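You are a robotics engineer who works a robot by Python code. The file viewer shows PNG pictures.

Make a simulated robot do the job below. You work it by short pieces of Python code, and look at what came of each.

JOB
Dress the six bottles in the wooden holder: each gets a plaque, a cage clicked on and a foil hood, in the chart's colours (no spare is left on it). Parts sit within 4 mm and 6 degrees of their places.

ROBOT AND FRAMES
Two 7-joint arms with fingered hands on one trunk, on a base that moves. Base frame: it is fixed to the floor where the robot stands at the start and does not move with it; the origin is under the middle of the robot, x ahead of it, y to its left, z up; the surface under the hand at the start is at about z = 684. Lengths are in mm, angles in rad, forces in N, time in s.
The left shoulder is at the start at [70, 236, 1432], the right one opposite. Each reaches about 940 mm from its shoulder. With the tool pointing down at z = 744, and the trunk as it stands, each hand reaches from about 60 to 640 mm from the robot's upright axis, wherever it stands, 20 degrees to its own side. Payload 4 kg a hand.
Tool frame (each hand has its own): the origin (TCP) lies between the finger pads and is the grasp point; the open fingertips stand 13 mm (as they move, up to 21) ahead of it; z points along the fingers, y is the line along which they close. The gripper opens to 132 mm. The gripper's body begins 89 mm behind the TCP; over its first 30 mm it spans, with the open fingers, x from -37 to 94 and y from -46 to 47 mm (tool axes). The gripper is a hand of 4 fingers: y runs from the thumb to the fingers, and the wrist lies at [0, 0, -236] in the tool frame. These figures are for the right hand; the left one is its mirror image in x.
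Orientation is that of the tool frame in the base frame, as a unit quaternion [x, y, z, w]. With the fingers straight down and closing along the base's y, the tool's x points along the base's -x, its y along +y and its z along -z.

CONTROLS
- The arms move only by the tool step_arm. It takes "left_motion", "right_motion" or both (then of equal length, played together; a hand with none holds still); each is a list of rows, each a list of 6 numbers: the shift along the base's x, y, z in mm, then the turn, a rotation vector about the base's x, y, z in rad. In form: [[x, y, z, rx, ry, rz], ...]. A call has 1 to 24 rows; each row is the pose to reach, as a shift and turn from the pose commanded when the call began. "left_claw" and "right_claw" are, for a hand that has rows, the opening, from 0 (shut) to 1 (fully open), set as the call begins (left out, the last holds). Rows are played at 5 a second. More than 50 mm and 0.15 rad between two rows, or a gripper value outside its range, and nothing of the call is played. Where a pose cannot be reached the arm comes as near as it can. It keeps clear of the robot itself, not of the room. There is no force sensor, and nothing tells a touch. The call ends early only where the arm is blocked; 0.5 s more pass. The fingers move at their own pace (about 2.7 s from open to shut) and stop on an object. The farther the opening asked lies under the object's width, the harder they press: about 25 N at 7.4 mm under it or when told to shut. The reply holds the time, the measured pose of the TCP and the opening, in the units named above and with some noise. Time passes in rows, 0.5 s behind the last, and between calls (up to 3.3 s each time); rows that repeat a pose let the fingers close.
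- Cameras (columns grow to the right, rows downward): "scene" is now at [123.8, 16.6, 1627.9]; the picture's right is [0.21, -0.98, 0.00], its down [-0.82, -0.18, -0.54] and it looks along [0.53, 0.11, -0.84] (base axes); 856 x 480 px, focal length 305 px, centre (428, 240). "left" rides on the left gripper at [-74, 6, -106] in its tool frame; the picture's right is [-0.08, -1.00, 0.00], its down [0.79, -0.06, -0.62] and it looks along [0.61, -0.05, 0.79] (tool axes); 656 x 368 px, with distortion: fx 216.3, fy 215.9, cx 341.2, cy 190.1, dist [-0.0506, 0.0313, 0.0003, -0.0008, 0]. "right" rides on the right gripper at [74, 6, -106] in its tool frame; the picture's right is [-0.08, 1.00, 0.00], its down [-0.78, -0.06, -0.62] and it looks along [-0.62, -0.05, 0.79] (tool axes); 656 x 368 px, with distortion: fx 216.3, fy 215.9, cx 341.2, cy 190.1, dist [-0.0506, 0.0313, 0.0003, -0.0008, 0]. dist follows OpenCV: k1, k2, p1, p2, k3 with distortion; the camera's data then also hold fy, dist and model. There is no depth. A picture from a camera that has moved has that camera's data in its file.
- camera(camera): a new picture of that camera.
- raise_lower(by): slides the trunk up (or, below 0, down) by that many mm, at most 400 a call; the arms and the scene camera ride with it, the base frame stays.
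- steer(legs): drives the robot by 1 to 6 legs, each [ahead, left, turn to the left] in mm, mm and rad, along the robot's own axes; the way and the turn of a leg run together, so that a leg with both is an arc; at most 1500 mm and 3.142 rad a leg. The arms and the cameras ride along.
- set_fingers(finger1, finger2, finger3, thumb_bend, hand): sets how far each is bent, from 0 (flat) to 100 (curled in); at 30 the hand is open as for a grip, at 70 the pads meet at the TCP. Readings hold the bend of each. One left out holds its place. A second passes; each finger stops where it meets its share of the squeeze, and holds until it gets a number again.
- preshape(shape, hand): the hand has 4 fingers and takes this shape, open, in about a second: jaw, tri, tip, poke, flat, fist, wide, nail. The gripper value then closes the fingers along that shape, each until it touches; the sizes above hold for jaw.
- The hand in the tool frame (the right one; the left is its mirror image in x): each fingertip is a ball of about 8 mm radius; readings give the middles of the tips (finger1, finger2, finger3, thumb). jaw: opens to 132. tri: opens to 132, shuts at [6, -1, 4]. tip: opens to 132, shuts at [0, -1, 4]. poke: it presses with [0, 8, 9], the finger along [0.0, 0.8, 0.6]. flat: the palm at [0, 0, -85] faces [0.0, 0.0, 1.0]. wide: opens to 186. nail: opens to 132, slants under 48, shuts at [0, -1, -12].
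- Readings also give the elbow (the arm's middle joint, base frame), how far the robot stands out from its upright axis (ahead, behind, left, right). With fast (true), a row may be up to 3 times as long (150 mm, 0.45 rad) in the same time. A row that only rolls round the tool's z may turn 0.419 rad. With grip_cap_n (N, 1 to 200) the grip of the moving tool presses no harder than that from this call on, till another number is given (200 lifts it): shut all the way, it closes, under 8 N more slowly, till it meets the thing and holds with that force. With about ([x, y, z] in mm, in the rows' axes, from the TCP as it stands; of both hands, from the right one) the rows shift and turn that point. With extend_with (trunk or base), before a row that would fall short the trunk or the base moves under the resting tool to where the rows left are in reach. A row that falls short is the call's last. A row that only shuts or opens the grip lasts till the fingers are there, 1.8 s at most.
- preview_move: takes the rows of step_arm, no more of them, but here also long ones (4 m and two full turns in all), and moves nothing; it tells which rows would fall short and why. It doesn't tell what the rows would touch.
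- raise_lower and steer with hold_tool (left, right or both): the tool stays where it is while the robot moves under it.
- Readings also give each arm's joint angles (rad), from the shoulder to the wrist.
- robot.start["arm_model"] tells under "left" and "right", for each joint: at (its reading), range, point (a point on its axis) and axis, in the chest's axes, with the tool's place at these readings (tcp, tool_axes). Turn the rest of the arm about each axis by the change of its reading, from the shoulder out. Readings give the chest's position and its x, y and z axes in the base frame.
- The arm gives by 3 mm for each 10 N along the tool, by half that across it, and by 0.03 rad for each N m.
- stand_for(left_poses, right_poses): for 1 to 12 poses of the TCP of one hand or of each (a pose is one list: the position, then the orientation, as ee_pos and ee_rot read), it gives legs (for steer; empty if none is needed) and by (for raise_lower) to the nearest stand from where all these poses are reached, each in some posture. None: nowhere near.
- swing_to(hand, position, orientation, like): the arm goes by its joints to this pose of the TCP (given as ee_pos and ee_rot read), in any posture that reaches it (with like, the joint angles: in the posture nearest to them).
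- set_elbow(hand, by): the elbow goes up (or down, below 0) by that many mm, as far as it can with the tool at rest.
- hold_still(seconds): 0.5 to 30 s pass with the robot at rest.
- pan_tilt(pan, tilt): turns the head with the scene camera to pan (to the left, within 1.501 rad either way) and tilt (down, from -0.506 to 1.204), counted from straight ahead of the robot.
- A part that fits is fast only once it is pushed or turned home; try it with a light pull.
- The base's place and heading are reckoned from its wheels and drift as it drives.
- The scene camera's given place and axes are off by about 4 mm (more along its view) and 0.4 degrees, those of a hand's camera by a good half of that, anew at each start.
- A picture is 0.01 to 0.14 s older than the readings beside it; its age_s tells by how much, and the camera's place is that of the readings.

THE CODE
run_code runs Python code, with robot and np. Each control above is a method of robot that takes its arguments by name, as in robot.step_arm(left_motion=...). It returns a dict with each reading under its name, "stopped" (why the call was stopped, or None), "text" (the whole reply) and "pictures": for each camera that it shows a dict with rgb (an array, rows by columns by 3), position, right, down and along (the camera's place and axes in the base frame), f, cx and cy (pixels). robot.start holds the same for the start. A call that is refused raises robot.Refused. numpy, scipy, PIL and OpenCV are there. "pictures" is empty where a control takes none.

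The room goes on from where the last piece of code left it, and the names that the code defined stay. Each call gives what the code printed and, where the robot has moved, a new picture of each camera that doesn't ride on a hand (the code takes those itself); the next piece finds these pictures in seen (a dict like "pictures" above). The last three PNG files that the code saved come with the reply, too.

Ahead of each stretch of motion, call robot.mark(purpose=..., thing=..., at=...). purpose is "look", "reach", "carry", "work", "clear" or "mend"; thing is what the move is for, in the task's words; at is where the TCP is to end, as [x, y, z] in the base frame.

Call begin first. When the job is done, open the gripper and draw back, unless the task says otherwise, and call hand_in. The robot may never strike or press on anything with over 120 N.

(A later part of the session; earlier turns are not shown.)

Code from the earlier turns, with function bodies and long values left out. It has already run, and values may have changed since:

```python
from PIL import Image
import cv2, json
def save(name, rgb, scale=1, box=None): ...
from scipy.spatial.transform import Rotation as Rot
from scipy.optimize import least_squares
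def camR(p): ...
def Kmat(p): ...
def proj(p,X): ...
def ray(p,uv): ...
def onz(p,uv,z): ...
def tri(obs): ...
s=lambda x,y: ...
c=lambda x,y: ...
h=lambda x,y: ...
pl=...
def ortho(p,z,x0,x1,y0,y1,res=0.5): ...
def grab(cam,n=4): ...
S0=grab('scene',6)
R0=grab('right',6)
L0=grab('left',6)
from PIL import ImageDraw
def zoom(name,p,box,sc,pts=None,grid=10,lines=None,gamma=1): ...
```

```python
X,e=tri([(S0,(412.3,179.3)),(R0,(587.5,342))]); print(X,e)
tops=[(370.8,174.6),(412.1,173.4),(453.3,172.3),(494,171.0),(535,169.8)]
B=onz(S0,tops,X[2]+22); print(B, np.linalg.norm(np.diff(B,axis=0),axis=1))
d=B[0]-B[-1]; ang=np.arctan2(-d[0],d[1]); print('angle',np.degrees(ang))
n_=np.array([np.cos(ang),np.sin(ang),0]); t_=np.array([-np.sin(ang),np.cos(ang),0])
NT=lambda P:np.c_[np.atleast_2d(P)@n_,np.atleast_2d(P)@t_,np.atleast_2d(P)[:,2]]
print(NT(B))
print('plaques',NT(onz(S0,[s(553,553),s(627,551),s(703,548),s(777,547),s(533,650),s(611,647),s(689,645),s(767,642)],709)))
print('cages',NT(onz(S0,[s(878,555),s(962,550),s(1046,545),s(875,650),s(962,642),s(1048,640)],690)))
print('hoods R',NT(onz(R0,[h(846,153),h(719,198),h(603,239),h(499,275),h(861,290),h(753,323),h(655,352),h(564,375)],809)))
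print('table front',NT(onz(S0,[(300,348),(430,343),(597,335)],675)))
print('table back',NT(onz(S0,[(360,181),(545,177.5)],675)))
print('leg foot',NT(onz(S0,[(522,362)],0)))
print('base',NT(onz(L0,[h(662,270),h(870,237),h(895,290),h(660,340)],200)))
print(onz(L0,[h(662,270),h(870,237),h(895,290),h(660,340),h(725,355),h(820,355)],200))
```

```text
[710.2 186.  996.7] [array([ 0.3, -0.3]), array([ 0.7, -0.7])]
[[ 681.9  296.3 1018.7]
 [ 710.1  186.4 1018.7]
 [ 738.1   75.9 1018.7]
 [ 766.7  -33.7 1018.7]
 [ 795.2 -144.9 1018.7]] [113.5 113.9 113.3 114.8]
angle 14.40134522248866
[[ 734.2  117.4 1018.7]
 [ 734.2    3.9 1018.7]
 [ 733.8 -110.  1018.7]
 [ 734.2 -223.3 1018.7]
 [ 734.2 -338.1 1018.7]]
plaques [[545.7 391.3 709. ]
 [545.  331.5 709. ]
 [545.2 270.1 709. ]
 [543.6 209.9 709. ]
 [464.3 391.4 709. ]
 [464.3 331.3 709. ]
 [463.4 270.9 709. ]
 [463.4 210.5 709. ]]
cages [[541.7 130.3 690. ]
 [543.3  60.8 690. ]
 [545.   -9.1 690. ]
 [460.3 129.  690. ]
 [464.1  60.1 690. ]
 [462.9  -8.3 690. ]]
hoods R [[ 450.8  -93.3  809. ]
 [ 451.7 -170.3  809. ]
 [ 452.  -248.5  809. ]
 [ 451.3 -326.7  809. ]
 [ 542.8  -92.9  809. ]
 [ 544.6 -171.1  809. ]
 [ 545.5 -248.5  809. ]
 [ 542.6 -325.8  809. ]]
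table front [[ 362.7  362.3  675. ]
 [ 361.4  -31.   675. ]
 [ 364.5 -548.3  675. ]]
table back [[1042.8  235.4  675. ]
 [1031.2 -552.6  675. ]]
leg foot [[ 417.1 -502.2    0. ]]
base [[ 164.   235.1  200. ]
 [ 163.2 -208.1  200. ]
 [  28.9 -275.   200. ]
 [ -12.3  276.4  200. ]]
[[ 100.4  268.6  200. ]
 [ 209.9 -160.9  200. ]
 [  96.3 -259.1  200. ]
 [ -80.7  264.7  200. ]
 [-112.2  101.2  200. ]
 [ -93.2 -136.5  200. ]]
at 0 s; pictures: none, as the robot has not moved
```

```python
AM=robot.start['arm_model']
def fk(hand,q):
    m=AM[hand]; R=np.eye(3); p=np.zeros(3); pts=[]
    for i in range(7):
        a=np.array(m['axis'][i]); a/=np.linalg.norm(a); c0=np.array(m['point'][i])
        pts.append(R@c0+p)
        Ri=Rot.from_rotvec(a*(q[i]-m['at'][i])).as_matrix()
        p=R@(c0-Ri@c0)+p; R=R@Ri
    return R@np.array(m['tcp'])+p, R@np.array(m['tool_axes']).T, np.array(pts)
def toolR(hand,yaw,tilt):
    # yaw: azimuth to which the camera side faces / fingers lean; tilt from straight down
    f=np.array([np.cos(yaw),np.sin(yaw),0]); up=np.array([0,0,1.])
    z=f*np.sin(tilt)-up*np.cos(tilt); camside=f*np.cos(tilt)+up*np.sin(tilt)
    x=camside if hand=='right' else -camside
    return np.c_[x,np.cross(z,x),z]
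def ik(hand,P,R,q0,w=0.02):
    m=AM[hand]; lo,hi=np.array(m['range']).T; mid=(lo+hi)/2; half=(hi-lo)/2
    def res(q):
        p,Rm,_=fk(hand,q)
        return np.r_[(p-P)/10,Rot.from_matrix(Rm@R.T).as_rotvec()*30,w*10*((q-mid)/half)**3]
    r=least_squares(res,np.clip(q0,lo+1e-3,hi-1e-3),bounds=(lo,hi),max_nfev=60)
    q=r.x; p,Rm,pts=fk(hand,q)
    return q,np.linalg.norm(p-P),np.min(np.minimum(q-lo,hi-q)),pts
qL=np.array(AM['left']['at'])
import time; t0=time.time()
for d,tt,zc,tilt in [(150,-50,1430,20),(150,-50,1430,35),(200,-100,1400,0),(200,-100,1400,15),(180,-70,1400,25)]:
    print('---',d,tt,zc,tilt)
    for nm,hand,(n,t,z),yaw in [('r1','left',(545,391,705),-10),('g2','left',(464,391,705),-10),('w2','left',(464,210,705),-20),('cage','left',(464,-8,715),-40),('b1','left',(734,231,1020),-10),('b4','left',(734,-110,1020),-40),('b6','left',(734,-338,1040),-50),
        ('hood','right',(452,-248,790),20),('hoodup','right',(452,-248,950),20),('b1','right',(734,231,1140),55),('b3','right',(734,4,1140),40),('b6','right',(734,-338,1140),10)]:
        q,e,mg,pts=ik(hand,np.array([n-d,t-tt,z-zc]),toolR(hand,np.radians(yaw),np.radians(tilt)),qL)
        print(nm,hand,'err %.0f margin %.2f'%(e,mg),np.round(q,2).tolist(),pts[3].round())
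print(time.time()-t0)
```

```text
--- 150 -50 1430 20
r1 left err 0 margin 0.02 [0.83, 0.96, -2.17, 1.28, 0.05, -0.18, -2.98] [ 216.  504. -160.]
g2 left err 0 margin 0.00 [0.81, 1.02, -2.35, 1.42, 0.24, -0.28, -3.0] [ 197.  519. -152.]
w2 left err 0 margin 0.00 [0.89, 0.75, -2.41, 1.61, 0.18, -0.6, -3.0] [ 259.  456. -186.]
cage left err 0 margin 0.14 [0.95, 0.28, -2.39, 1.56, -0.14, -0.72, -2.87] [ 329.  310. -216.]
b1 left err 0 margin 0.44 [1.5, 0.93, -1.84, 1.76, -0.96, -0.3, -2.56] [296. 495. -23.]
b4 left err 0 margin 0.48 [1.59, 0.14, -1.98, 1.46, -0.89, -0.14, -2.52] [414. 254.  -5.]
b6 left err 17 margin 0.00 [1.35, -0.4, -1.58, 0.71, -1.06, -0.25, -3.0] [366.  69. -65.]
hood right err 0 margin 0.00 [0.97, 0.82, -2.32, 1.95, 0.02, -0.86, -3.0] [ 264. -475. -161.]
hoodup right err 0 margin 0.09 [0.76, 1.12, -1.59, 2.42, -0.85, -1.0, -2.65] [ 189. -537. -129.]
b1 right err 12 margin 0.00 [1.63, -0.4, -1.71, 0.79, -1.12, 0.06, -2.87] [373. -73.  16.]
b3 right err 0 margin 0.51 [1.86, 0.16, -1.97, 1.59, -0.95, 0.05, -2.38] [ 402. -266.   90.]
b6 right err 0 margin 0.35 [1.87, 0.95, -1.97, 1.88, -1.12, -0.11, -2.42] [ 284. -504.   56.]
--- 150 -50 1430 35
r1 left err 0 margin 0.00 [0.7, 0.92, -2.28, 1.19, 0.51, -0.22, -3.0] [ 198.  497. -187.]
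g2 left err 0 margin 0.00 [0.67, 0.93, -2.49, 1.27, 0.74, -0.33, -3.0] [ 186.  500. -190.]
w2 left err 20 margin 0.00 [0.8, 0.65, -2.57, 1.45, 0.58, -0.6, -3.0] [ 254.  431. -217.]
cage left err 11 margin 0.00 [0.91, 0.25, -2.57, 1.52, 0.29, -0.78, -3.0] [ 320.  303. -228.]
b1 left err 0 margin 0.24 [1.3, 1.1, -1.74, 1.93, -0.64, -0.55, -2.76] [242. 530. -53.]
b4 left err 0 margin 0.37 [1.51, 0.31, -1.99, 1.68, -0.62, -0.44, -2.63] [404. 312. -30.]
b6 left err 0 margin 0.11 [1.47, -0.29, -1.93, 1.03, -0.7, -0.2, -2.69] [387. 105. -42.]
hood right err 23 margin 0.00 [1.03, 0.66, -2.57, 1.89, 0.38, -0.92, -3.0] [ 298. -435. -168.]
hoodup right err 21 margin 0.00 [1.4, 0.95, -2.57, 2.44, 0.08, -1.09, -3.0] [ 274. -510.  -61.]
b1 right err 0 margin 0.16 [1.71, -0.24, -1.9, 1.17, -0.75, -0.04, -2.61] [ 395. -126.   36.]
b3 right err 0 margin 0.55 [1.73, 0.36, -1.87, 1.81, -0.84, -0.32, -2.45] [ 399. -330.   45.]
b6 right err 0 margin 0.45 [1.58, 1.16, -1.68, 2.06, -0.99, -0.43, -2.53] [ 234. -543.   -2.]
--- 200 -100 1400 0
r1 left err 0 margin 0.01 [0.95, 1.03, -2.1, 1.29, -0.47, -0.05, -2.99] [ 221.  518. -129.]
g2 left err 0 margin 0.00 [0.92, 1.15, -2.21, 1.47, -0.32, -0.16, -3.0] [ 187.  540. -114.]
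w2 left err 0 margin 0.08 [0.83, 0.94, -2.04, 1.71, -0.5, -0.53, -2.92] [ 225.  498. -163.]
cage left err 0 margin 0.34 [0.9, 0.38, -2.08, 1.65, -0.82, -0.67, -2.67] [ 317.  337. -218.]
b1 left err 0 margin 0.31 [1.8, 0.84, -2.15, 1.65, -1.16, 0.12, -2.53] [315. 475.  42.]
b4 left err 0 margin 0.42 [1.78, 0.03, -2.13, 1.44, -1.04, 0.28, -2.41] [409. 217.  58.]
b6 left err 32 margin 0.00 [1.52, -0.4, -1.69, 0.8, -1.36, 0.03, -2.8] [373.  70. -17.]
hood right err 0 margin 0.43 [0.9, 0.64, -1.91, 1.97, -1.03, -0.77, -2.28] [ 291. -420. -193.]
hoodup right err 0 margin 0.08 [1.55, 0.48, -2.2, 2.44, -1.14, -0.49, -1.63] [ 386. -374.  -26.]
b1 right err 74 margin 0.00 [1.77, -0.4, -1.74, 0.96, -1.22, 0.26, -2.67] [368. -73.  58.]
b3 right err 0 margin 0.17 [2.03, -0.23, -2.14, 1.26, -1.05, 0.63, -2.31] [ 370. -132.  134.]
b6 right err 0 margin 0.29 [2.12, 0.63, -2.23, 1.78, -1.18, 0.37, -2.24] [ 328. -421.  139.]
--- 200 -100 1400 15
r1 left err 0 margin 0.00 [0.95, 1.1, -2.31, 1.39, 0.0, -0.13, -3.0] [ 198.  534. -119.]
g2 left err 0 margin 0.00 [0.98, 1.14, -2.56, 1.51, 0.23, -0.22, -3.0] [ 186.  542. -111.]
w2 left err 1 margin 0.00 [1.0, 0.87, -2.57, 1.76, 0.16, -0.59, -3.0] [ 252.  489. -148.]
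cage left err 0 margin 0.12 [0.98, 0.43, -2.39, 1.78, -0.21, -0.81, -2.88] [ 323.  358. -200.]
b1 left err 0 margin 0.38 [1.61, 1.09, -1.88, 1.88, -1.09, -0.21, -2.57] [254. 528.   0.]
b4 left err 0 margin 0.49 [1.7, 0.25, -2.0, 1.71, -0.97, -0.1, -2.4] [408. 294.  33.]
b6 left err 0 margin 0.02 [1.67, -0.38, -1.97, 1.02, -1.01, 0.16, -2.53] [377.  78.  19.]
hood right err 0 margin 0.30 [0.93, 0.73, -2.21, 2.08, -0.34, -1.04, -2.7] [ 277. -450. -178.]
hoodup right err 8 margin 0.00 [1.2, 0.59, -2.0, 2.51, -1.47, -0.94, -1.53] [ 346. -405. -121.]
b1 right err 38 margin 0.00 [1.7, -0.4, -1.65, 0.96, -1.17, 0.06, -2.7] [371. -73.  38.]
b3 right err 0 margin 0.40 [1.98, -0.0, -1.97, 1.59, -1.0, 0.2, -2.2] [ 389. -208.  127.]
b6 right err 0 margin 0.30 [2.05, 0.84, -2.07, 2.03, -1.17, 0.01, -2.16] [ 296. -478.  104.]
--- 180 -70 1400 25
r1 left err 0 margin 0.00 [0.92, 1.06, -2.39, 1.41, 0.28, -0.22, -3.0] [ 202.  526. -132.]
g2 left err 6 margin 0.00 [0.88, 1.07, -2.57, 1.48, 0.49, -0.29, -3.0] [ 190.  530. -136.]
w2 left err 13 margin 0.00 [0.95, 0.78, -2.57, 1.71, 0.32, -0.66, -3.0] [ 262.  467. -169.]
cage left err 0 margin 0.00 [0.99, 0.33, -2.56, 1.74, 0.15, -0.85, -2.98] [ 332.  330. -202.]
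b1 left err 0 margin 0.41 [1.45, 1.12, -1.73, 1.96, -0.97, -0.4, -2.59] [243. 533. -26.]
b4 left err 0 margin 0.54 [1.61, 0.29, -1.93, 1.73, -0.88, -0.3, -2.47] [407. 306.   5.]
b6 left err 0 margin 0.07 [1.59, -0.33, -1.89, 1.06, -0.92, -0.05, -2.58] [385.  93.  -3.]
hood right err 6 margin 0.00 [1.08, 0.7, -2.57, 2.07, 0.27, -1.02, -3.0] [ 298. -447. -154.]
hoodup right err 11 margin 0.00 [-0.39, 0.57, -0.19, 2.51, -1.47, -1.21, -3.0] [ -18. -419. -285.]
b1 right err 2 margin 0.00 [1.67, -0.4, -1.65, 0.9, -1.12, -0.01, -2.77] [372. -73.  30.]
b3 right err 0 margin 0.51 [1.91, 0.19, -1.92, 1.76, -0.96, -0.06, -2.26] [ 396. -275.  106.]
b6 right err 0 margin 0.31 [1.93, 1.02, -1.93, 2.08, -1.15, -0.2, -2.29] [ 262. -519.   61.]
8.529085159301758
at 0 s; pictures: none, as the robot has not moved
```

```python
def rodr(a,th):
    K=np.array([[0,-a[2],a[1]],[a[2],0,-a[0]],[-a[1],a[0],0]])
    return np.eye(3)+np.sin(th)[:,None,None]*K+(1-np.cos(th))[:,None,None]*(K@K)
def fkv(hand,Q):
    m=AM[hand]; N=len(Q); R=np.tile(np.eye(3),(N,1,1)); p=np.zeros((N,3)); pts=[];ax=[]
    for i in range(7):
        a=np.array(m['axis'][i],float); a/=np.linalg.norm(a); c0=np.array(m['point'][i],float)
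        pts.append(R@c0+p); ax.append(R@a)
        Ri=rodr(a,Q[:,i]-m['at'][i])
        p=np.einsum('nij,nj->ni',R,c0-Ri@c0)+p; R=R@Ri
    return R@np.array(m['tcp'])+p, R@np.array(m['tool_axes']).T, np.stack(pts,1), np.stack(ax,1)
def ikv(hand,P,Rt,Q0,it=80):
    lo,hi=np.array(AM[hand]['range']).T; mid=(lo+hi)/2; half=(hi-lo)/2
    Q=np.array(np.broadcast_to(Q0,(len(P),7)),float)
    for k in range(it):
        p,R,pts,ax=fkv(hand,Q)
        e=np.c_[(P-p)/300,Rot.from_matrix(Rt@R.transpose(0,2,1)).as_rotvec()]
        J=np.concatenate([np.cross(ax,p[:,None]-pts)/300,ax],2).transpose(0,2,1)
        mg=np.minimum(Q-lo,hi-Q); sg=np.where(Q>mid,-1,1)
        w=(0.03 if k<it-15 else 0.003)
        pen=np.exp(-mg/0.25)
        A=J.transpose(0,2,1)@J+np.eye(7)*2e-3+ (w*pen)[:,:,None]*np.eye(7)
        g=np.einsum('nij,ni->nj',J,e)+w*pen*sg*0.05
        dq=np.linalg.solve(A,g[:,:,None])[:,:,0]
        dq*=np.minimum(1,0.3/(np.abs(dq).max(1)+1e-9))[:,None]
        Q=np.clip(Q+dq,lo,hi)
    p,R,pts,ax=fkv(hand,Q)
    err=np.linalg.norm(P-p,axis=1)+300*np.linalg.norm(Rot.from_matrix(Rt@R.transpose(0,2,1)).as_rotvec(),axis=1)
    return Q,err,np.minimum(Q-lo,hi-Q).min(1),pts
keysL=[('r1',545,391,705),('g2',464,391,705),('w2',464,210,705),('c130',464,130,715),('c-8',464,-8,715),('h-170',452,-170,790),('h-248',452,-248,790),('h-248up',452,-248,950),('b1',734,231,1020),('b1up',734,231,1150),('b4',734,-110,1020),('b5',734,-223,1040),('b6',734,-338,1040)]
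yaws=np.array([30,0,-30,-60,-90,-120,-150,-180])
def table(hand,keys,d,tt,zc,tilt,yaws=yaws):
    P=[];Rs=[]
    sg=1 if hand=='left' else -1
    for k in keys:
        for y in yaws: P.append([k[1]-d,k[2]-tt,k[3]-zc]); Rs.append(toolR(hand,np.radians(y*sg),np.radians(tilt)))
    Q,err,mg,pts=ikv(hand,np.array(P,float),np.array(Rs),[1.2,0.6,-1.8,1.7,-1,-.3,-1.8])
    sc=np.where(err<3,mg,-err/100).reshape(len(keys),-1)
    print(hand,d,tt,zc,tilt,' yaws',yaws*sg)
    for k,row in zip(keys,sc): print('%8s'%k[0],' '.join('%5.2f'%v for v in row))
t0=time.time()
table('left',keysL,200,-140,1380,0)
table('left',keysL,200,-100,1380,20)
keysR=[('c60',464,60,715),('c-8',464,-8,715),('h-93',452,-93,790),('h-327',452,-327,790),('h-248up',452,-248,950),('hf-327',545,-327,790),('b1up',734,231,1150),('b2up',734,117,1150),('b3up',734,4,1150),('b4',734,-110,1020),('b6',734,-338,1020),('b6up',734,-338,1150)]
table('right',keysR,200,-140,1380,0)
table('right',keysR,200,-100,1380,20)
print(time.time()-t0)
```

```text
left 200 -140 1380 0  yaws [  30    0  -30  -60  -90 -120 -150 -180]
      r1  0.54  0.16 -0.94 -4.01 -7.27 -8.70 -8.74  0.78
      g2  0.51  0.10 -1.42 -4.35 -7.25 -9.14 -9.32  0.92
      w2  0.75  0.33  0.00 -2.50 -5.08 -7.01 -8.27  0.78
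    c130  0.70  0.50  0.13 -1.16 -3.90 -5.94 -7.28  0.70
     c-8  0.53  0.56  0.45  0.12 -1.32 -3.98 -5.88  0.52
   h-170  0.31  0.31  0.32  0.35  0.14 -0.56 -3.06  0.31
   h-248  0.22  0.22  0.22  0.20  0.12 -1.16 -3.10  0.22
 h-248up  0.11  0.11  0.11  0.11  0.10  0.03 -2.17  0.12
      b1  0.26  0.28  0.07 -1.58 -3.92 -5.59 -6.80  0.26
    b1up  0.14  0.15  0.06 -1.59 -3.65 -5.05 -6.27  0.14
      b4  0.39  0.40  0.41  0.28 -0.04 -2.30 -4.19  0.39
      b5  0.25  0.24  0.24  0.22  0.05 -1.34 -3.41  0.25
      b6 -1.21 -1.21 -1.21 -1.21 -1.29 -1.79 -3.24 -1.21
left 200 -100 1380 20  yaws [  30    0  -30  -60  -90 -120 -150 -180]
      r1  0.49  0.07 -1.37 -3.93 -5.03 -3.25 -4.31  0.46
      g2  0.40  0.00 -1.86 -4.39 -8.64 -6.25 -5.18  0.52
      w2  0.54  0.06 -1.72 -3.79 -5.65 -7.09 -7.91  0.48
    c130  0.62  0.19 -1.22 -3.35 -4.97 -6.31 -7.23  0.45
     c-8  0.61  0.45  0.12 -1.49 -3.61 -5.14 -6.39  0.42
   h-170  0.01  0.07  0.52  0.29  0.00 -2.41 -4.14  0.32
   h-248 -0.75  0.36  0.40  0.34  0.03 -1.41 -3.77  0.11
 h-248up -1.63 -1.07 -0.09  0.19  0.30 -0.07 -2.30  0.13
      b1  0.28  0.39  0.05 -1.71 -3.94 -5.23 -6.22  0.16
    b1up  0.18  0.23  0.14 -1.36 -3.46 -4.52 -5.65  0.05
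      b4  0.29  0.38  0.49  0.27 -0.16 -2.40 -4.13  0.23
      b5  0.01  0.19  0.36  0.40  0.07 -1.28 -3.06 -0.54
      b6 -2.97 -1.11  0.04  0.12  0.05 -0.77 -2.22 -2.19
right 200 -140 1380 0  yaws [-30   0  30  60  90 120 150 180]
     c60  0.12  0.09  0.02 -0.51 -1.83 -3.20 -4.50  0.13
     c-8  0.31  0.29  0.22  0.13 -0.09 -1.92 -3.97  0.32
    h-93  0.30  0.30  0.30  0.33  0.15 -0.59 -2.96  0.30
   h-327  0.45  0.45  0.44  0.10 -1.43 -3.81 -5.40  0.44
 h-248up  0.08  0.08  0.08  0.08  0.08 -0.42 -2.25  0.08
  hf-327  0.46  0.46  0.45  0.05 -1.77 -4.19 -5.90  0.45
    b1up -4.30 -4.30 -4.30 -4.30 -4.30 -4.29 -4.98 -4.30
    b2up -2.36 -2.36 -2.36 -2.36 -2.35 -2.30 -2.79 -2.36
    b3up  0.04  0.04  0.04  0.03 -0.07 -0.72 -2.42  0.04
      b4  0.38  0.38  0.37  0.32  0.01 -1.81 -3.81  0.38
      b6  0.34  0.35  0.38  0.03 -1.72 -3.74 -5.23  0.34
    b6up  0.30  0.30  0.32  0.04 -1.46 -3.12 -4.48  0.30
right 200 -100 1380 20  yaws [-30   0  30  60  90 120 150 180]
     c60  0.18  0.26  0.29  0.21 -0.04 -2.37 -4.69  0.04
     c-8  0.38  0.45  0.45  0.19 -0.69 -3.14 -4.99  0.21
    h-93  0.04  0.10  0.56  0.18 -1.10 -3.19 -4.59  0.39
   h-327  0.37  0.13 -1.63 -3.08 -4.37 -5.54 -6.36  0.39
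 h-248up -0.07 -0.62 -0.83 -0.67 -1.50 -2.99 -4.13  0.26
  hf-327  0.42  0.43 -0.05 -2.29 -4.09 -5.56 -6.58  0.38
    b1up -4.64 -3.61 -2.43 -1.65 -1.67 -2.26 -2.90 -2.97
    b2up -2.18 -0.60  0.09  0.19  0.13  0.00 -1.31 -1.75
    b3up  0.06  0.24  0.41  0.48  0.12 -0.71 -2.31 -0.06
      b4  0.30  0.39  0.49  0.25 -0.34 -2.55 -4.26  0.25
      b6  0.29  0.38  0.30 -0.58 -2.81 -4.43 -5.58  0.22
    b6up  0.25  0.29  0.36 -0.21 -2.27 -3.62 -4.83  0.12
0.8435647487640381
at 0 s; pictures: none, as the robot has not moved
```

```python
KL=[('r1',545,391,705),('g2',464,391,705),('w2',464,210,705),('c130',464,130,715),('c-8',464,-8,715),('c-8up',500,-8,950),('b1',734,231,1020),('b1up',734,231,1100),('b4',734,-110,1020),('b6',734,-338,1020),('b6up',734,-338,1090),
    ('h-170',452,-170,790),('h-248',452,-248,790),('h-248up',452,-248,950),('b1h',734,231,1150),('b2h',734,117,1150)]
KR=[('h-93',545,-93,790),('h-327',452,-327,790),('h-327up',452,-327,950),('hf-327',545,-327,790),('hf-248',545,-248,790),('b3h',734,4,1150),('b3',734,4,1010),('b4h',734,-110,1150),('b6h',734,-338,1150),('b6',734,-338,1010)]
def evalstand(hand,keys,stands,az):
    P=[];Rs=[]
    for d,tt,hd,zc in stands:
        Rb=Rot.from_euler('z',hd,degrees=True).as_matrix()
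        for k in keys:
            P.append(Rb.T@np.array([k[1]-d,k[2]-tt,k[3]-zc])-[5,0,0]); Rs.append(Rb.T@toolR(hand,np.radians(az),0))
    Q,err,mg,pts=ikv(hand,np.array(P,float),np.array(Rs),[1.2,0.6,-1.8,1.7,-1,-.3,-0.8])
    return np.where(err<3,mg,-err/100).reshape(len(stands),-1),Q.reshape(len(stands),-1,7),pts.reshape(len(stands),-1,7,3)
stands=[(d,tt,hd,zc) for d in (170,200,230) for tt in (-200,-170,-140,-110,-80) for hd in (-20,-14,-7,0) for zc in (1380,1430)]
a,Qa,pa=evalstand('left',KL,stands,90); b,Qb,pb=evalstand('right',KR,stands,-90)
sc=np.minimum(a.min(1),b.min(1))
np.set_printoptions(precision=2,suppress=True,linewidth=200)
print([k[0] for k in KL],[k[0] for k in KR])
for i in np.argsort(-sc)[:8]: print(stands[i],a[i],b[i])
print()
for i in np.argsort(-a.min(1))[:8]: print(stands[i],a[i],b[i])
```

```text
['r1', 'g2', 'w2', 'c130', 'c-8', 'c-8up', 'b1', 'b1up', 'b4', 'b6', 'b6up', 'h-170', 'h-248', 'h-248up', 'b1h', 'b2h'] ['h-93', 'h-327', 'h-327up', 'hf-327', 'hf-248', 'b3h', 'b3', 'b4h', 'b6h', 'b6']
(230, -110, -7, 1380) [ 0.97  0.92  0.66  0.59  0.55  0.04  0.19  0.09  0.4  -0.06  0.01  0.29  0.2   0.08  0.03  0.19] [ 0.33  0.43 -0.21  0.45  0.41  0.02  0.01  0.34  0.32  0.36]
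(230, -110, -7, 1430) [ 1.02  1.1   0.84  0.77  0.76  0.16  0.27  0.15  0.4  -0.23  0.    0.32  0.25  0.1   0.09  0.22] [ 0.34  0.56  0.1   0.51  0.46  0.02 -0.06  0.34  0.34  0.38]
(230, -170, 0, 1430) [0.92 1.06 0.93 0.83 0.77 0.17 0.29 0.19 0.4  0.01 0.03 0.34 0.27 0.15 0.14 0.24] [ 0.32  0.52  0.08  0.5   0.44  0.   -0.25  0.34  0.34  0.38]
(230, -170, 0, 1380) [0.86 1.02 0.75 0.65 0.6  0.04 0.23 0.14 0.4  0.02 0.03 0.3  0.25 0.12 0.09 0.2 ] [ 0.31  0.4  -0.41  0.43  0.4   0.   -0.1   0.34  0.32  0.36]
(230, -80, -14, 1380) [ 0.96  0.85  0.61  0.56  0.56  0.01  0.12 -0.03  0.39  0.08  0.09  0.3   0.22  0.11 -0.16  0.13] [ 0.32  0.45  0.04  0.45  0.41 -0.37 -0.51  0.26  0.34  0.37]
(200, -110, -7, 1380) [ 0.91  0.96  0.7   0.64  0.54  0.1   0.22  0.12  0.39 -0.52 -0.35  0.31  0.23  0.13  0.07  0.2 ] [ 0.34  0.44  0.04  0.45  0.42 -0.25 -0.39  0.3   0.32  0.36]
(200, -170, 0, 1380) [ 0.81  0.95  0.8   0.7   0.57  0.12  0.25  0.16  0.39 -0.24 -0.13  0.33  0.28  0.17  0.12  0.22] [ 0.32  0.41  0.01  0.44  0.41 -0.4  -0.58  0.31  0.32  0.36]
(230, -80, -14, 1430) [ 1.11  1.04  0.8   0.74  0.79  0.14  0.22  0.07  0.39  0.06  0.08  0.32  0.26  0.13 -0.03  0.17] [ 0.33  0.54  0.16  0.5   0.45 -0.39 -0.66  0.26  0.36  0.38]

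(230, -200, 0, 1430) [0.87 1.06 0.97 0.84 0.81 0.15 0.28 0.18 0.39 0.11 0.12 0.36 0.3  0.21 0.11 0.21] [ 0.28  0.46  0.11  0.47  0.42 -0.8  -1.25  0.26  0.36  0.38]
(170, -170, -7, 1430) [0.86 1.08 0.99 0.88 0.75 0.23 0.28 0.16 0.38 0.1  0.13 0.4  0.34 0.32 0.1  0.19] [ 0.24  0.47  0.27  0.47  0.43 -2.17 -2.79  0.08  0.36  0.38]
(170, -200, -7, 1430) [0.72 0.99 1.02 0.9  0.79 0.22 0.27 0.15 0.38 0.21 0.23 0.42 0.37 0.36 0.08 0.17] [ 0.19  0.44  0.3   0.46  0.41 -2.75 -3.32 -0.18  0.37  0.38]
(200, -200, 0, 1380) [0.81 0.95 0.83 0.72 0.62 0.1  0.23 0.14 0.39 0.08 0.09 0.34 0.3  0.24 0.09 0.19] [ 0.25  0.39  0.04  0.43  0.4  -1.19 -1.51  0.22  0.34  0.37]
(200, -170, -7, 1430) [0.96 1.1  0.94 0.83 0.8  0.16 0.26 0.13 0.38 0.16 0.17 0.38 0.33 0.27 0.06 0.17] [ 0.26  0.47  0.2   0.47  0.42 -1.77 -2.33  0.14  0.37  0.39]
(200, -200, 0, 1430) [0.76 1.   0.96 0.89 0.75 0.22 0.3  0.2  0.39 0.06 0.08 0.38 0.32 0.26 0.14 0.22] [ 0.28  0.47  0.17  0.48  0.43 -1.24 -1.79  0.22  0.35  0.38]
(230, -140, -7, 1430) [1.03 1.1  0.87 0.78 0.81 0.13 0.25 0.12 0.39 0.09 0.11 0.34 0.28 0.16 0.05 0.19] [ 0.31  0.51  0.12  0.49  0.43 -0.55 -0.89  0.26  0.36  0.38]
(170, -170, -7, 1380) [0.88 1.04 0.81 0.7  0.62 0.12 0.21 0.1  0.37 0.12 0.13 0.36 0.33 0.3  0.04 0.15] [ 0.2   0.41  0.16  0.43  0.4  -2.05 -2.51  0.07  0.35  0.37]
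at 0 s; pictures: none, as the robot has not moved
```

```python
TA=ang
def W(n,t,z): return n*n_+t*t_+np.array([0,0,z])
def quat(R): return Rot.from_matrix(R).as_quat()
def test(d,tt,hd):
    Rb=Rot.from_euler('z',TA+np.radians(hd)).as_matrix(); ob=W(d,tt,0)
    out=[]
    for hand,keys,az in (('left',KL+[('h-93',452,-93,790),('h-93up',452,-93,950),('b3h',734,4,1150)],90),('right',[k for k in KR if not k[0].startswith('b3') and k[0]!='h-93'],-90)):
        for k in keys:
            P=Rb.T@(W(*k[1:])-ob); R=Rb.T@toolR(hand,TA+np.radians(az),0)
            r=robot.stand_for(**{hand+'_poses':[list(P)+list(quat(R))]})
            if r.get('legs') or r.get('by') or r.get('legs') is None: out.append((hand,k[0],r.get('legs'),r.get('by')))
    print(d,tt,hd,out,r['text'])
test(190,-175,-7); test(200,-175,-7); test(180,-180,-7); test(200,-200,0)
```

```text
190 -175 -7 [('left', 'r1', [], -200.0), ('left', 'g2', [], -100.0), ('left', 'b6', [[0.0, 0.0, -0.262]], 0.0), ('left', 'b6up', [[0.0, -75.0, 0.0]], 0.0), ('right', 'b4h', [[0.0, 75.0, 0.0]], 0.0)] legs: []
by: 0.0
200 -175 -7 [('left', 'r1', [], -200.0), ('left', 'g2', [], -100.0), ('left', 'b6', [[0.0, 0.0, -0.262]], 0.0), ('left', 'b6up', [[0.0, 0.0, -0.262]], 0.0), ('right', 'b4h', [[0.0, 75.0, 0.0]], 0.0)] legs: []
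by: 0.0
180 -180 -7 [('left', 'r1', [], -200.0), ('left', 'g2', [], -100.0), ('left', 'b6', [[0.0, 0.0, -0.262]], 0.0), ('left', 'b6up', [[0.0, -75.0, 0.0]], 0.0), ('right', 'b4h', [[0.0, 75.0, 0.0]], 0.0)] legs: []
by: 0.0
200 -200 0 [('left', 'r1', [], -200.0), ('left', 'g2', [], -100.0), ('left', 'b6', [[0.0, 0.0, -0.262]], 0.0), ('left', 'b6up', [[0.0, 0.0, -0.262]], 0.0)] legs: []
by: 0.0
at 0 s; pictures: scene
```

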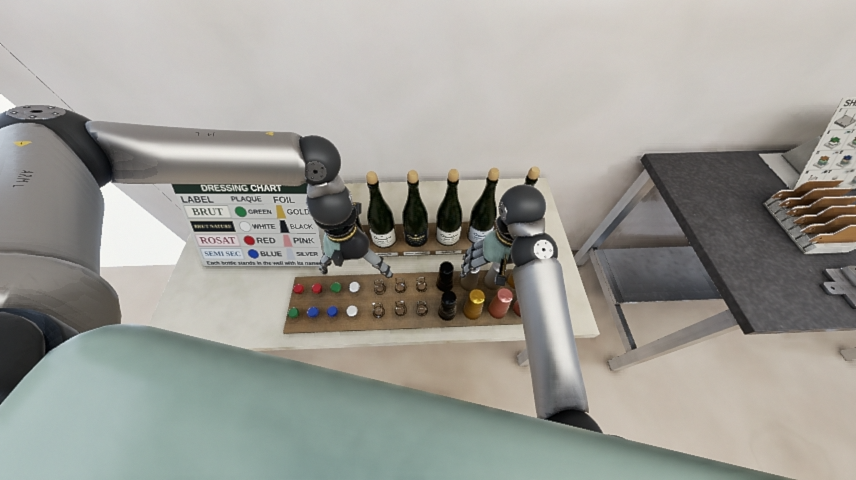

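```python
ST=robot.start
def cur(r,hand): return np.array(r[hand+'_ee_pos'],float),Rot.from_quat(r[hand+'_ee_rot']).as_matrix()
def prev(hand,poses,r=ST):
    p0,R0_=cur(r,hand)
    rows=[list(P-p0)+list(Rot.from_matrix(R@R0_.T).as_rotvec()) for P,R in poses]
    return robot.preview_move(**{hand+'_motion':rows})
def test2(d,tt,hd,dz,seq,hand='left',az=90):
    Rb=Rot.from_euler('z',TA+np.radians(hd)).as_matrix(); ob=W(d,tt,dz)
    poses=[(Rb.T@(W(*k)-ob),Rb.T@toolR(hand,TA+np.radians(az),0)) for k in seq]
    r=prev(hand,poses); print((d,tt,hd,dz),r['text'].replace('\n',' | ')[:600])
seq=[(545,391,800),(545,391,700),(545,391,800),(600,200,1070),(734,-338,1070),(734,-338,1010),(734,-338,1070),(734,231,1070),(734,231,1010)]
for st in [(190,-175,-7,0),(190,-175,-7,-60),(200,-200,-7,-60),(200,-200,-7,-100),(210,-200,0,-60),(200,-150,-14,-60)]: test2(*st,seq)
```

```text
(190, -175, -7, 0) left hand would fall short: row 5, 6, 7, 8 (row 5: the arm would meet the other arm; short by 106.0 mm and 0.0 rad; another posture of the arm reaches the last pose; with extend_with the robot looks for a place from which the rows are in reach) | left fingertips at the last pose, as now bent (base frame): [[413.0, 482.0, 1008.0], [415.0, 459.0, 1008.0], [418.0, 437.0, 1007.0], [564.0, 478.0, 1008.0]]
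(190, -175, -7, -60) left hand would fall short: row 4, 5, 6, 7, 8 (row 4: joint 5 at its end (1 is at the shoulder); short by 66.0 mm and 0.0 rad; another posture of the arm reaches the last pose; with extend_with the robot looks for a place from which the rows are in reach) | left fingertips at the last pose, as now bent (base frame): [[413.0, 482.0, 1068.0], [415.0, 459.0, 1068.0], [418.0, 437.0, 1067.0], [564.0, 478.0, 1068.0]]
(200, -200, -7, -60) left hand would fall short: row 5, 6, 7, 8 (row 5: joint 1, 2 at its end (1 is at the shoulder); short by 242.0 mm and 0.0 rad; another posture of the arm reaches the last pose; with extend_with the robot looks for a place from which the rows are in reach) | left fingertips at the last pose, as now bent (base frame): [[400.0, 506.0, 1068.0], [402.0, 483.0, 1068.0], [405.0, 460.0, 1067.0], [551.0, 501.0, 1068.0]]
(200, -200, -7, -100) left hand would fall short: row 5, 6, 7, 8 (row 5: joint 1, 2 at its end (1 is at the shoulder); short by 233.0 mm and 0.0 rad; another posture of the arm reaches the last pose; with extend_with the robot looks for a place from which the rows are in reach) | left fingertips at the last pose, as now bent (base frame): [[400.0, 506.0, 1108.0], [402.0, 483.0, 1108.0], [405.0, 460.0, 1107.0], [551.0, 501.0, 1108.0]]
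(210, -200, 0, -60) left hand would fall short: row 5, 6, 7, 8 (row 5: the arm would meet the other arm; short by 145.0 mm and 0.0 rad; another posture of the arm reaches the last pose; with extend_with the robot looks for a place from which the rows are in reach) | left fingertips at the last pose, as now bent (base frame): [[448.0, 453.0, 1068.0], [448.0, 430.0, 1068.0], [448.0, 407.0, 1067.0], [598.0, 430.0, 1068.0]]
(200, -150, -14, -60) left hand would fall short: row 5, 6, 7, 8 (row 5: joint 1, 2 at its end (1 is at the shoulder); short by 233.0 mm and 0.0 rad; another posture of the arm reaches the last pose; with extend_with the robot looks for a place from which the rows are in reach) | left fingertips at the last pose, as now bent (base frame): [[347.0, 503.0, 1068.0], [353.0, 480.0, 1068.0], [358.0, 458.0, 1067.0], [498.0, 516.0, 1068.0]]
at 0 s; pictures: scene
```

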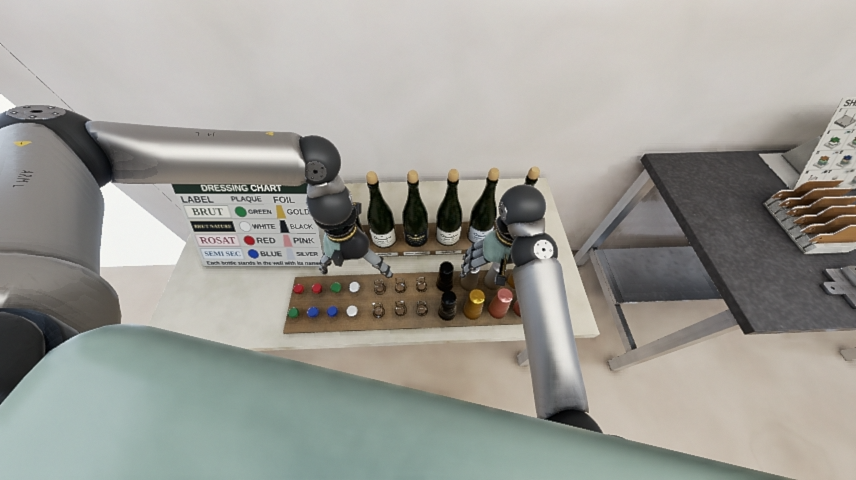

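```python
KL2=[('r1',545,391,705),('g2',464,391,705),('w2',464,210,705),('c130',464,130,715),('c-8',464,-8,715),('c-8up',500,-8,950),('b1',734,231,1020),('b1up',734,231,1100),('b4',734,-110,1020),('b5',734,-223,1020),('b6',734,-338,1010),('b6up',734,-338,1090),
    ('h-170',452,-170,790),('h-248',452,-248,790),('h-248up',452,-248,950),('b1h',734,231,1150),('b2h',734,117,1150)]
KR2=[('c60',464,60,715),('c-8',464,-8,715),('h-93',545,-93,790),('h-248',452,-248,790),('h-248up',452,-248,950),('h-327',452,-327,790),('h-327up',452,-327,950),('hf-327',545,-327,790),('b1h',734,231,1150),('b2h',734,117,1150),('b3h',734,4,1150),('b3',734,4,1010),('b4h',734,-110,1150),('b6h',734,-338,1150),('b6',734,-338,1010)]
YW=np.arange(-90,91,15)
def ev2(hand,keys,st,tilt):
    d,tt,hd,zc=st; Rb=Rot.from_euler('z',hd,degrees=True).as_matrix(); P=[];Rs=[]
    for k in keys:
        for y in YW: P.append(Rb.T@np.array([k[1]-d,k[2]-tt,k[3]-zc])-[5,0,0]); Rs.append(Rb.T@toolR(hand,np.radians(y),np.radians(tilt)))
    Q,err,mg,pts=ikv(hand,np.array(P,float),np.array(Rs),[1.2,0.6,-1.8,1.7,-1,-.3,-1.8])
    mg=np.minimum(mg,Q[:,3]-0.55)
    sc=np.where(err<3,mg,-err/100).reshape(len(keys),-1)
    print(hand,st,tilt,' '.join('%s:%.2f@%d'%(k[0],r.max(),YW[r.argmax()]) for k,r in zip(keys,sc)))
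for tilt in (20,30,38):
  for st in [(190,-130,-5,1400),(160,-150,0,1400),(150,-110,-7,1400),(190,-160,0,1400)]:
    ev2('left',KL2,st,tilt); ev2('right',KR2,st,tilt)
```

```text
left (190, -130, -5, 1400) 20 r1:0.89@60 g2:0.96@75 w2:0.80@75 c130:0.74@60 c-8:0.70@30 c-8up:0.27@90 b1:0.42@0 b1up:0.29@-15 b4:0.49@-30 b5:0.55@-45 b6:0.30@-60 b6up:0.33@-60 h-170:0.63@-15 h-248:0.52@-15 h-248up:0.37@-75 b1h:0.18@-15 b2h:0.31@-30
right (190, -130, -5, 1400) 20 c60:0.13@30 c-8:0.30@15 h-93:0.56@15 h-248:0.55@-15 h-248up:0.24@-90 h-327:0.49@-30 h-327up:0.22@-90 hf-327:0.62@-15 b1h:-3.23@75 b2h:-0.26@60 b3h:0.30@60 b3:0.26@45 b4h:0.57@45 b6h:0.45@30 b6:0.50@15
left (160, -150, 0, 1400) 20 r1:0.74@60 g2:0.92@60 w2:0.84@60 c130:0.77@60 c-8:0.77@30 c-8up:0.26@90 b1:0.47@0 b1up:0.34@0 b4:0.53@-30 b5:0.50@-45 b6:0.21@-45 b6up:0.23@-60 h-170:0.61@-15 h-248:0.51@-15 h-248up:0.41@-75 b1h:0.27@0 b2h:0.35@-15
right (160, -150, 0, 1400) 20 c60:0.12@30 c-8:0.31@30 h-93:0.56@15 h-248:0.58@-15 h-248up:0.26@-90 h-327:0.52@-30 h-327up:0.24@-90 hf-327:0.65@-15 b1h:-3.27@75 b2h:-0.18@60 b3h:0.33@60 b3:0.29@45 b4h:0.56@45 b6h:0.43@30 b6:0.49@15
left (150, -110, -7, 1400) 20 r1:0.84@60 g2:0.98@75 w2:0.80@60 c130:0.74@45 c-8:0.72@30 c-8up:0.27@90 b1:0.43@0 b1up:0.31@-15 b4:0.50@-30 b5:0.55@-45 b6:0.26@-60 b6up:0.28@-60 h-170:0.62@-30 h-248:0.49@-30 h-248up:0.46@-75 b1h:0.22@-15 b2h:0.34@-30
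right (150, -110, -7, 1400) 20 c60:0.14@30 c-8:0.31@15 h-93:0.55@15 h-248:0.60@-15 h-248up:0.25@-90 h-327:0.56@-30 h-327up:0.24@-90 hf-327:0.71@-15 b1h:-3.55@75 b2h:-0.75@60 b3h:0.25@60 b3:0.22@45 b4h:0.51@30 b6h:0.44@15 b6:0.53@15
left (190, -160, 0, 1400) 20 r1:0.80@60 g2:0.93@75 w2:0.82@75 c130:0.75@60 c-8:0.75@30 c-8up:0.26@90 b1:0.45@0 b1up:0.30@0 b4:0.51@-30 b5:0.55@-45 b6:0.27@-60 b6up:0.29@-60 h-170:0.66@-15 h-248:0.54@-15 h-248up:0.34@-75 b1h:0.25@-15 b2h:0.32@-15
right (190, -160, 0, 1400) 20 c60:0.10@30 c-8:0.28@30 h-93:0.55@30 h-248:0.55@-15 h-248up:0.23@-90 h-327:0.49@-30 h-327up:0.21@-90 hf-327:0.60@-15 b1h:-3.18@75 b2h:-0.08@60 b3h:0.33@60 b3:0.30@60 b4h:0.54@45 b6h:0.41@30 b6:0.47@15
left (190, -130, -5, 1400) 30 r1:0.92@60 g2:0.96@75 w2:0.74@60 c130:0.58@60 c-8:0.54@30 c-8up:0.21@90 b1:0.42@15 b1up:0.35@0 b4:0.50@-30 b5:0.54@-45 b6:0.41@-45 b6up:0.46@-60 h-170:0.44@-15 h-248:0.46@-15 h-248up:0.30@-60 b1h:0.26@-15 b2h:0.29@-30
right (190, -130, -5, 1400) 30 c60:0.14@45 c-8:0.27@15 h-93:0.53@0 h-248:0.49@-15 h-248up:0.08@-90 h-327:0.49@-30 h-327up:0.18@-90 hf-327:0.62@-30 b1h:-2.06@75 b2h:0.13@60 b3h:0.43@60 b3:0.38@45 b4h:0.58@45 b6h:0.41@30 b6:0.51@15
left (160, -150, 0, 1400) 30 r1:0.79@60 g2:0.91@75 w2:0.80@60 c130:0.66@45 c-8:0.59@30 c-8up:0.19@90 b1:0.50@15 b1up:0.44@0 b4:0.56@-30 b5:0.56@-30 b6:0.34@-45 b6up:0.37@-60 h-170:0.53@0 h-248:0.46@-15 h-248up:0.33@-60 b1h:0.33@0 b2h:0.41@-15
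right (160, -150, 0, 1400) 30 c60:0.16@45 c-8:0.30@30 h-93:0.57@15 h-248:0.49@-15 h-248up:0.13@-90 h-327:0.48@-30 h-327up:0.20@-90 hf-327:0.61@-30 b1h:-2.11@75 b2h:0.16@60 b3h:0.44@45 b3:0.42@45 b4h:0.58@45 b6h:0.43@30 b6:0.54@15
left (150, -110, -7, 1400) 30 r1:0.88@60 g2:0.98@75 w2:0.75@60 c130:0.66@45 c-8:0.57@30 c-8up:0.21@90 b1:0.46@0 b1up:0.37@0 b4:0.59@-30 b5:0.53@-30 b6:0.38@-45 b6up:0.42@-60 h-170:0.53@-15 h-248:0.47@-30 h-248up:0.38@-60 b1h:0.29@-15 b2h:0.35@-15
right (150, -110, -7, 1400) 30 c60:0.16@45 c-8:0.30@15 h-93:0.54@0 h-248:0.50@-15 h-248up:0.13@-90 h-327:0.57@-30 h-327up:0.18@-90 hf-327:0.73@-30 b1h:-2.48@60 b2h:0.09@60 b3h:0.39@45 b3:0.35@45 b4h:0.56@30 b6h:0.49@15 b6:0.52@0
left (190, -160, 0, 1400) 30 r1:0.84@60 g2:0.94@75 w2:0.80@60 c130:0.63@60 c-8:0.50@30 c-8up:0.20@90 b1:0.49@15 b1up:0.41@0 b4:0.53@-30 b5:0.53@-30 b6:0.38@-45 b6up:0.42@-60 h-170:0.48@0 h-248:0.47@-15 h-248up:0.27@-60 b1h:0.29@0 b2h:0.33@-15
right (190, -160, 0, 1400) 30 c60:0.13@45 c-8:0.27@30 h-93:0.55@15 h-248:0.42@-15 h-248up:0.08@-90 h-327:0.41@-30 h-327up:0.19@-90 hf-327:0.55@-30 b1h:-1.98@75 b2h:0.16@60 b3h:0.47@60 b3:0.41@45 b4h:0.58@45 b6h:0.34@30 b6:0.45@15
left (190, -130, -5, 1400) 38 r1:0.90@60 g2:0.91@75 w2:0.59@60 c130:0.50@45 c-8:0.41@30 c-8up:0.14@90 b1:0.35@15 b1up:0.27@0 b4:0.43@-15 b5:0.56@-30 b6:0.49@-45 b6up:0.50@-45 h-170:0.34@0 h-248:0.36@0 h-248up:0.30@-45 b1h:0.23@0 b2h:0.18@-30
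right (190, -130, -5, 1400) 38 c60:0.12@30 c-8:0.18@0 h-93:0.46@0 h-248:0.35@-15 h-248up:0.07@0 h-327:0.33@-30 h-327up:0.12@-90 hf-327:0.51@-30 b1h:-1.01@75 b2h:0.23@60 b3h:0.49@45 b3:0.43@45 b4h:0.51@45 b6h:0.32@30 b6:0.45@0
left (160, -150, 0, 1400) 38 r1:0.79@60 g2:0.89@75 w2:0.66@60 c130:0.50@60 c-8:0.49@30 c-8up:0.12@90 b1:0.52@15 b1up:0.40@15 b4:0.53@-15 b5:0.64@-30 b6:0.41@-45 b6up:0.44@-45 h-170:0.44@0 h-248:0.38@0 h-248up:0.31@-45 b1h:0.41@0 b2h:0.34@-15
right (160, -150, 0, 1400) 38 c60:0.13@30 c-8:0.24@15 h-93:0.49@0 h-248:0.36@-15 h-248up:0.06@15 h-327:0.34@-30 h-327up:0.14@-90 hf-327:0.50@-30 b1h:-0.98@75 b2h:0.26@60 b3h:0.53@45 b3:0.45@30 b4h:0.54@30 b6h:0.34@30 b6:0.49@0
left (150, -110, -7, 1400) 38 r1:0.87@60 g2:0.91@60 w2:0.60@60 c130:0.52@45 c-8:0.45@30 c-8up:0.14@90 b1:0.44@15 b1up:0.35@0 b4:0.52@-30 b5:0.61@-30 b6:0.46@-45 b6up:0.48@-45 h-170:0.40@0 h-248:0.39@-15 h-248up:0.37@-45 b1h:0.32@0 b2h:0.27@-15
right (150, -110, -7, 1400) 38 c60:0.15@30 c-8:0.22@0 h-93:0.48@0 h-248:0.37@-15 h-248up:0.10@0 h-327:0.46@-30 h-327up:0.12@-90 hf-327:0.62@-30 b1h:-1.38@60 b2h:0.20@60 b3h:0.48@45 b3:0.40@30 b4h:0.60@30 b6h:0.46@15 b6:0.60@0
left (190, -160, 0, 1400) 38 r1:0.83@60 g2:0.92@75 w2:0.65@60 c130:0.49@60 c-8:0.45@30 c-8up:0.13@90 b1:0.43@15 b1up:0.36@0 b4:0.48@-15 b5:0.62@-30 b6:0.46@-45 b6up:0.48@-45 h-170:0.38@0 h-248:0.38@0 h-248up:0.27@-45 b1h:0.33@0 b2h:0.25@-15
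right (190, -160, 0, 1400) 38 c60:0.12@45 c-8:0.20@15 h-93:0.46@0 h-248:0.29@-15 h-248up:0.05@15 h-327:0.34@-15 h-327up:0.13@-90 hf-327:0.43@-30 b1h:-0.85@75 b2h:0.26@60 b3h:0.51@45 b3:0.47@45 b4h:0.49@45 b6h:0.27@-15 b6:0.40@0
at 0 s; pictures: none, as the robot has not moved
```

```python
def test3(d,tt,hd,dz,seq,tilt=25):
    Rb=Rot.from_euler('z',TA+np.radians(hd)).as_matrix(); ob=W(d,tt,dz)
    poses=[(Rb.T@(W(*k[:3])-ob),Rb.T@toolR('left',TA+np.radians(k[3]),np.radians(tilt))) for k in seq]
    p0,R0_=cur(ST,'left')
    rows=[list(P-p0)+list(Rot.from_matrix(R@R0_.T).as_rotvec()) for P,R in poses]
    r=robot.preview_move(left_motion=rows,right_motion=[[-170,-330,0,0,0,0.7]]*len(rows)); print((d,tt,hd,dz),r['text'].replace('\n',' | ')[:330])
seqA=[(545,391,800,45),(545,391,700,45),(545,391,800,45),(640,231,1070,10),(734,231,1070,0),(734,231,1010,0),(734,231,1070,0),(640,231,1070,10),(545,331,700,45),(545,331,800,45),(600,100,1070,0),(734,-338,1070,-45),(734,-338,1010,-45)]
seqB=[(464,-8,800,30),(464,-8,710,30),(464,-8,800,30),(600,0,1090,0),(734,-338,1090,-45),(734,-338,1010,-45),(734,-338,1090,-45),(600,-200,1050,-30),(452,-248,790,-30),(452,-248,950,-30),(600,0,1150,-15),(734,231,1160,0),(734,231,1010,0)]
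for st in [(160,-140,-3,0),(160,-140,-3,-30),(170,-150,-5,-30),(160,-120,-7,0)]: test3(*st,seqA); test3(*st,seqB)
```

```text
(160, -140, -3, 0) right hand would fall short: row 1, 2, 3, 4, 5, 6, 7, 8, 9, 10, 11, 12, 13 (row 1: joint 6 at its end (1 is at the shoulder); short by 340.0 mm and 0.646 rad; another posture of the arm reaches the last pose; with extend_with the robot looks for a place from which the rows are in reach) | left fingertips at the last pose, as now
(160, -140, -3, 0) right hand would fall short: row 1, 2, 3, 4, 5, 6, 7, 8, 9, 10, 11, 12, 13 (row 1: joint 6 at its end (1 is at the shoulder); short by 340.0 mm and 0.646 rad; another posture of the arm reaches the last pose; with extend_with the robot looks for a place from which the rows are in reach) | left fingertips at the last pose, as now
(160, -140, -3, -30) right hand would fall short: row 1, 2, 3, 4, 5, 6, 7, 8, 9, 10, 11, 12, 13 (row 1: joint 6 at its end (1 is at the shoulder); short by 340.0 mm and 0.646 rad; another posture of the arm reaches the last pose; with extend_with the robot looks for a place from which the rows are in reach) | left fingertips at the last pose, as now
(160, -140, -3, -30) left hand would fall short: row 11 (row 11: joint 4, 5 at its end (1 is at the shoulder); short by 99.0 mm and 0.07 rad; another posture of the arm reaches the last pose; with extend_with the robot looks for a place from which the rows are in reach) | right hand would fall short: row 1, 2, 3, 4, 5, 6, 7, 8, 9, 10, 11, 12, 13 (ro
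(170, -150, -5, -30) left hand would fall short: row 11 (row 11: joint 4, 5 at its end (1 is at the shoulder); short by 23.0 mm and 0.052 rad; the last pose is in reach with the trunk moved by -150.0 mm; with extend_with the robot looks for a place from which the rows are in reach) | right hand would fall short: row 1, 2, 3, 4, 5, 6, 7, 8, 9, 10, 11
(170, -150, -5, -30) left hand would fall short: row 4, 11, 12 (row 4: joint 4, 5 at its end (1 is at the shoulder); short by 47.0 mm and 0.07 rad; another posture of the arm reaches the last pose; with extend_with the robot looks for a place from which the rows are in reach) | right hand would fall short: row 1, 2, 3, 4, 5, 6, 7, 8, 9, 10, 11, 12, 
(160, -120, -7, 0) right hand would fall short: row 1, 2, 3, 4, 5, 6, 7, 8, 9, 10, 11, 12, 13 (row 1: joint 6 at its end (1 is at the shoulder); short by 340.0 mm and 0.646 rad; another posture of the arm reaches the last pose; with extend_with the robot looks for a place from which the rows are in reach) | left fingertips at the last pose, as now
(160, -120, -7, 0) left hand would fall short: row 11 (row 11: joint 4, 5 at its end (1 is at the shoulder); short by 74.0 mm and 0.052 rad; another posture of the arm reaches the last pose; with extend_with the robot looks for a place from which the rows are in reach) | right hand would fall short: row 1, 2, 3, 4, 5, 6, 7, 8, 9, 10, 11, 12, 13 (r
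at 0 s; pictures: scene
```

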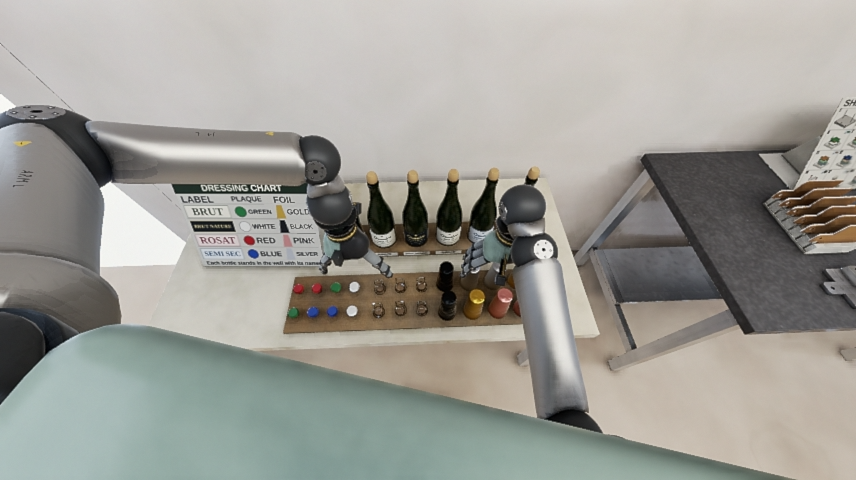

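```python
LOG=[]
def keep(tag,cam,n=4):
    p=grab(cam,n); p['tag']=tag; p['cam']=cam; p['r']={k:v for k,v in LAST.items() if k not in('pictures','text')}; LOG.append(p); return p
def show(r,hands=('left',)):
    print('t',r['time_s'],'stopped',r['stopped'],'base',r['robot x, y, heading'],'chest',r['chest position'])
    for hd in hands:
        print(hd,'pos',r[hd+'_ee_pos'],'NT',NT(np.array(r[hd+'_ee_pos']))[0],'rot',r[hd+'_ee_rot'],'open',r[hd+'_opening'],'bend',r[hd+'_bend'],'q',r[hd+'_joint angles'])
robot.mark(purpose="reach",thing="plaques and bottles",at=list(W(591,84,981)))
hd=TA+np.radians(-3); D=W(160,-140,0)
leg=Rot.from_euler('z',-hd/2).apply(D)
LAST=robot.steer(legs=[[float(leg[0]),float(leg[1]),float(hd)]]); show(LAST,('left','right'))
S1=keep('s1','scene',6); L1=keep('l1','left',6); R1=keep('r1','right',6)
save('l.png',L1['rgb'],2); save('r.png',np.rot90(R1['rgb'],2),2)
```

```text
t 2.3 stopped None base [195.6, -95.7, 0.199] chest [196.1, -96.2, 1431.4]
left pos [555.3, 225.6, 983.4] NT [593.96  80.4  983.4 ] rot [-0.098, 0.995, 0.0, -0.002] open 131.6 bend [30.0, 30.0, 30.0, 30.0] q [1.388, 0.906, -1.798, 2.03, -1.283, -0.265, -2.042]
right pos [676.8, -78.6, 979.7] NT [ 635.98 -244.46  979.7 ] rot [-0.098, 0.995, -0.001, 0.0] open 132.0 bend [30.0, 30.0, 30.0, 30.0] q [0.166, -0.113, -0.307, 1.806, -0.138, -2.002, -1.122]
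at 2 s; pictures: scene, l.png, r.png
```

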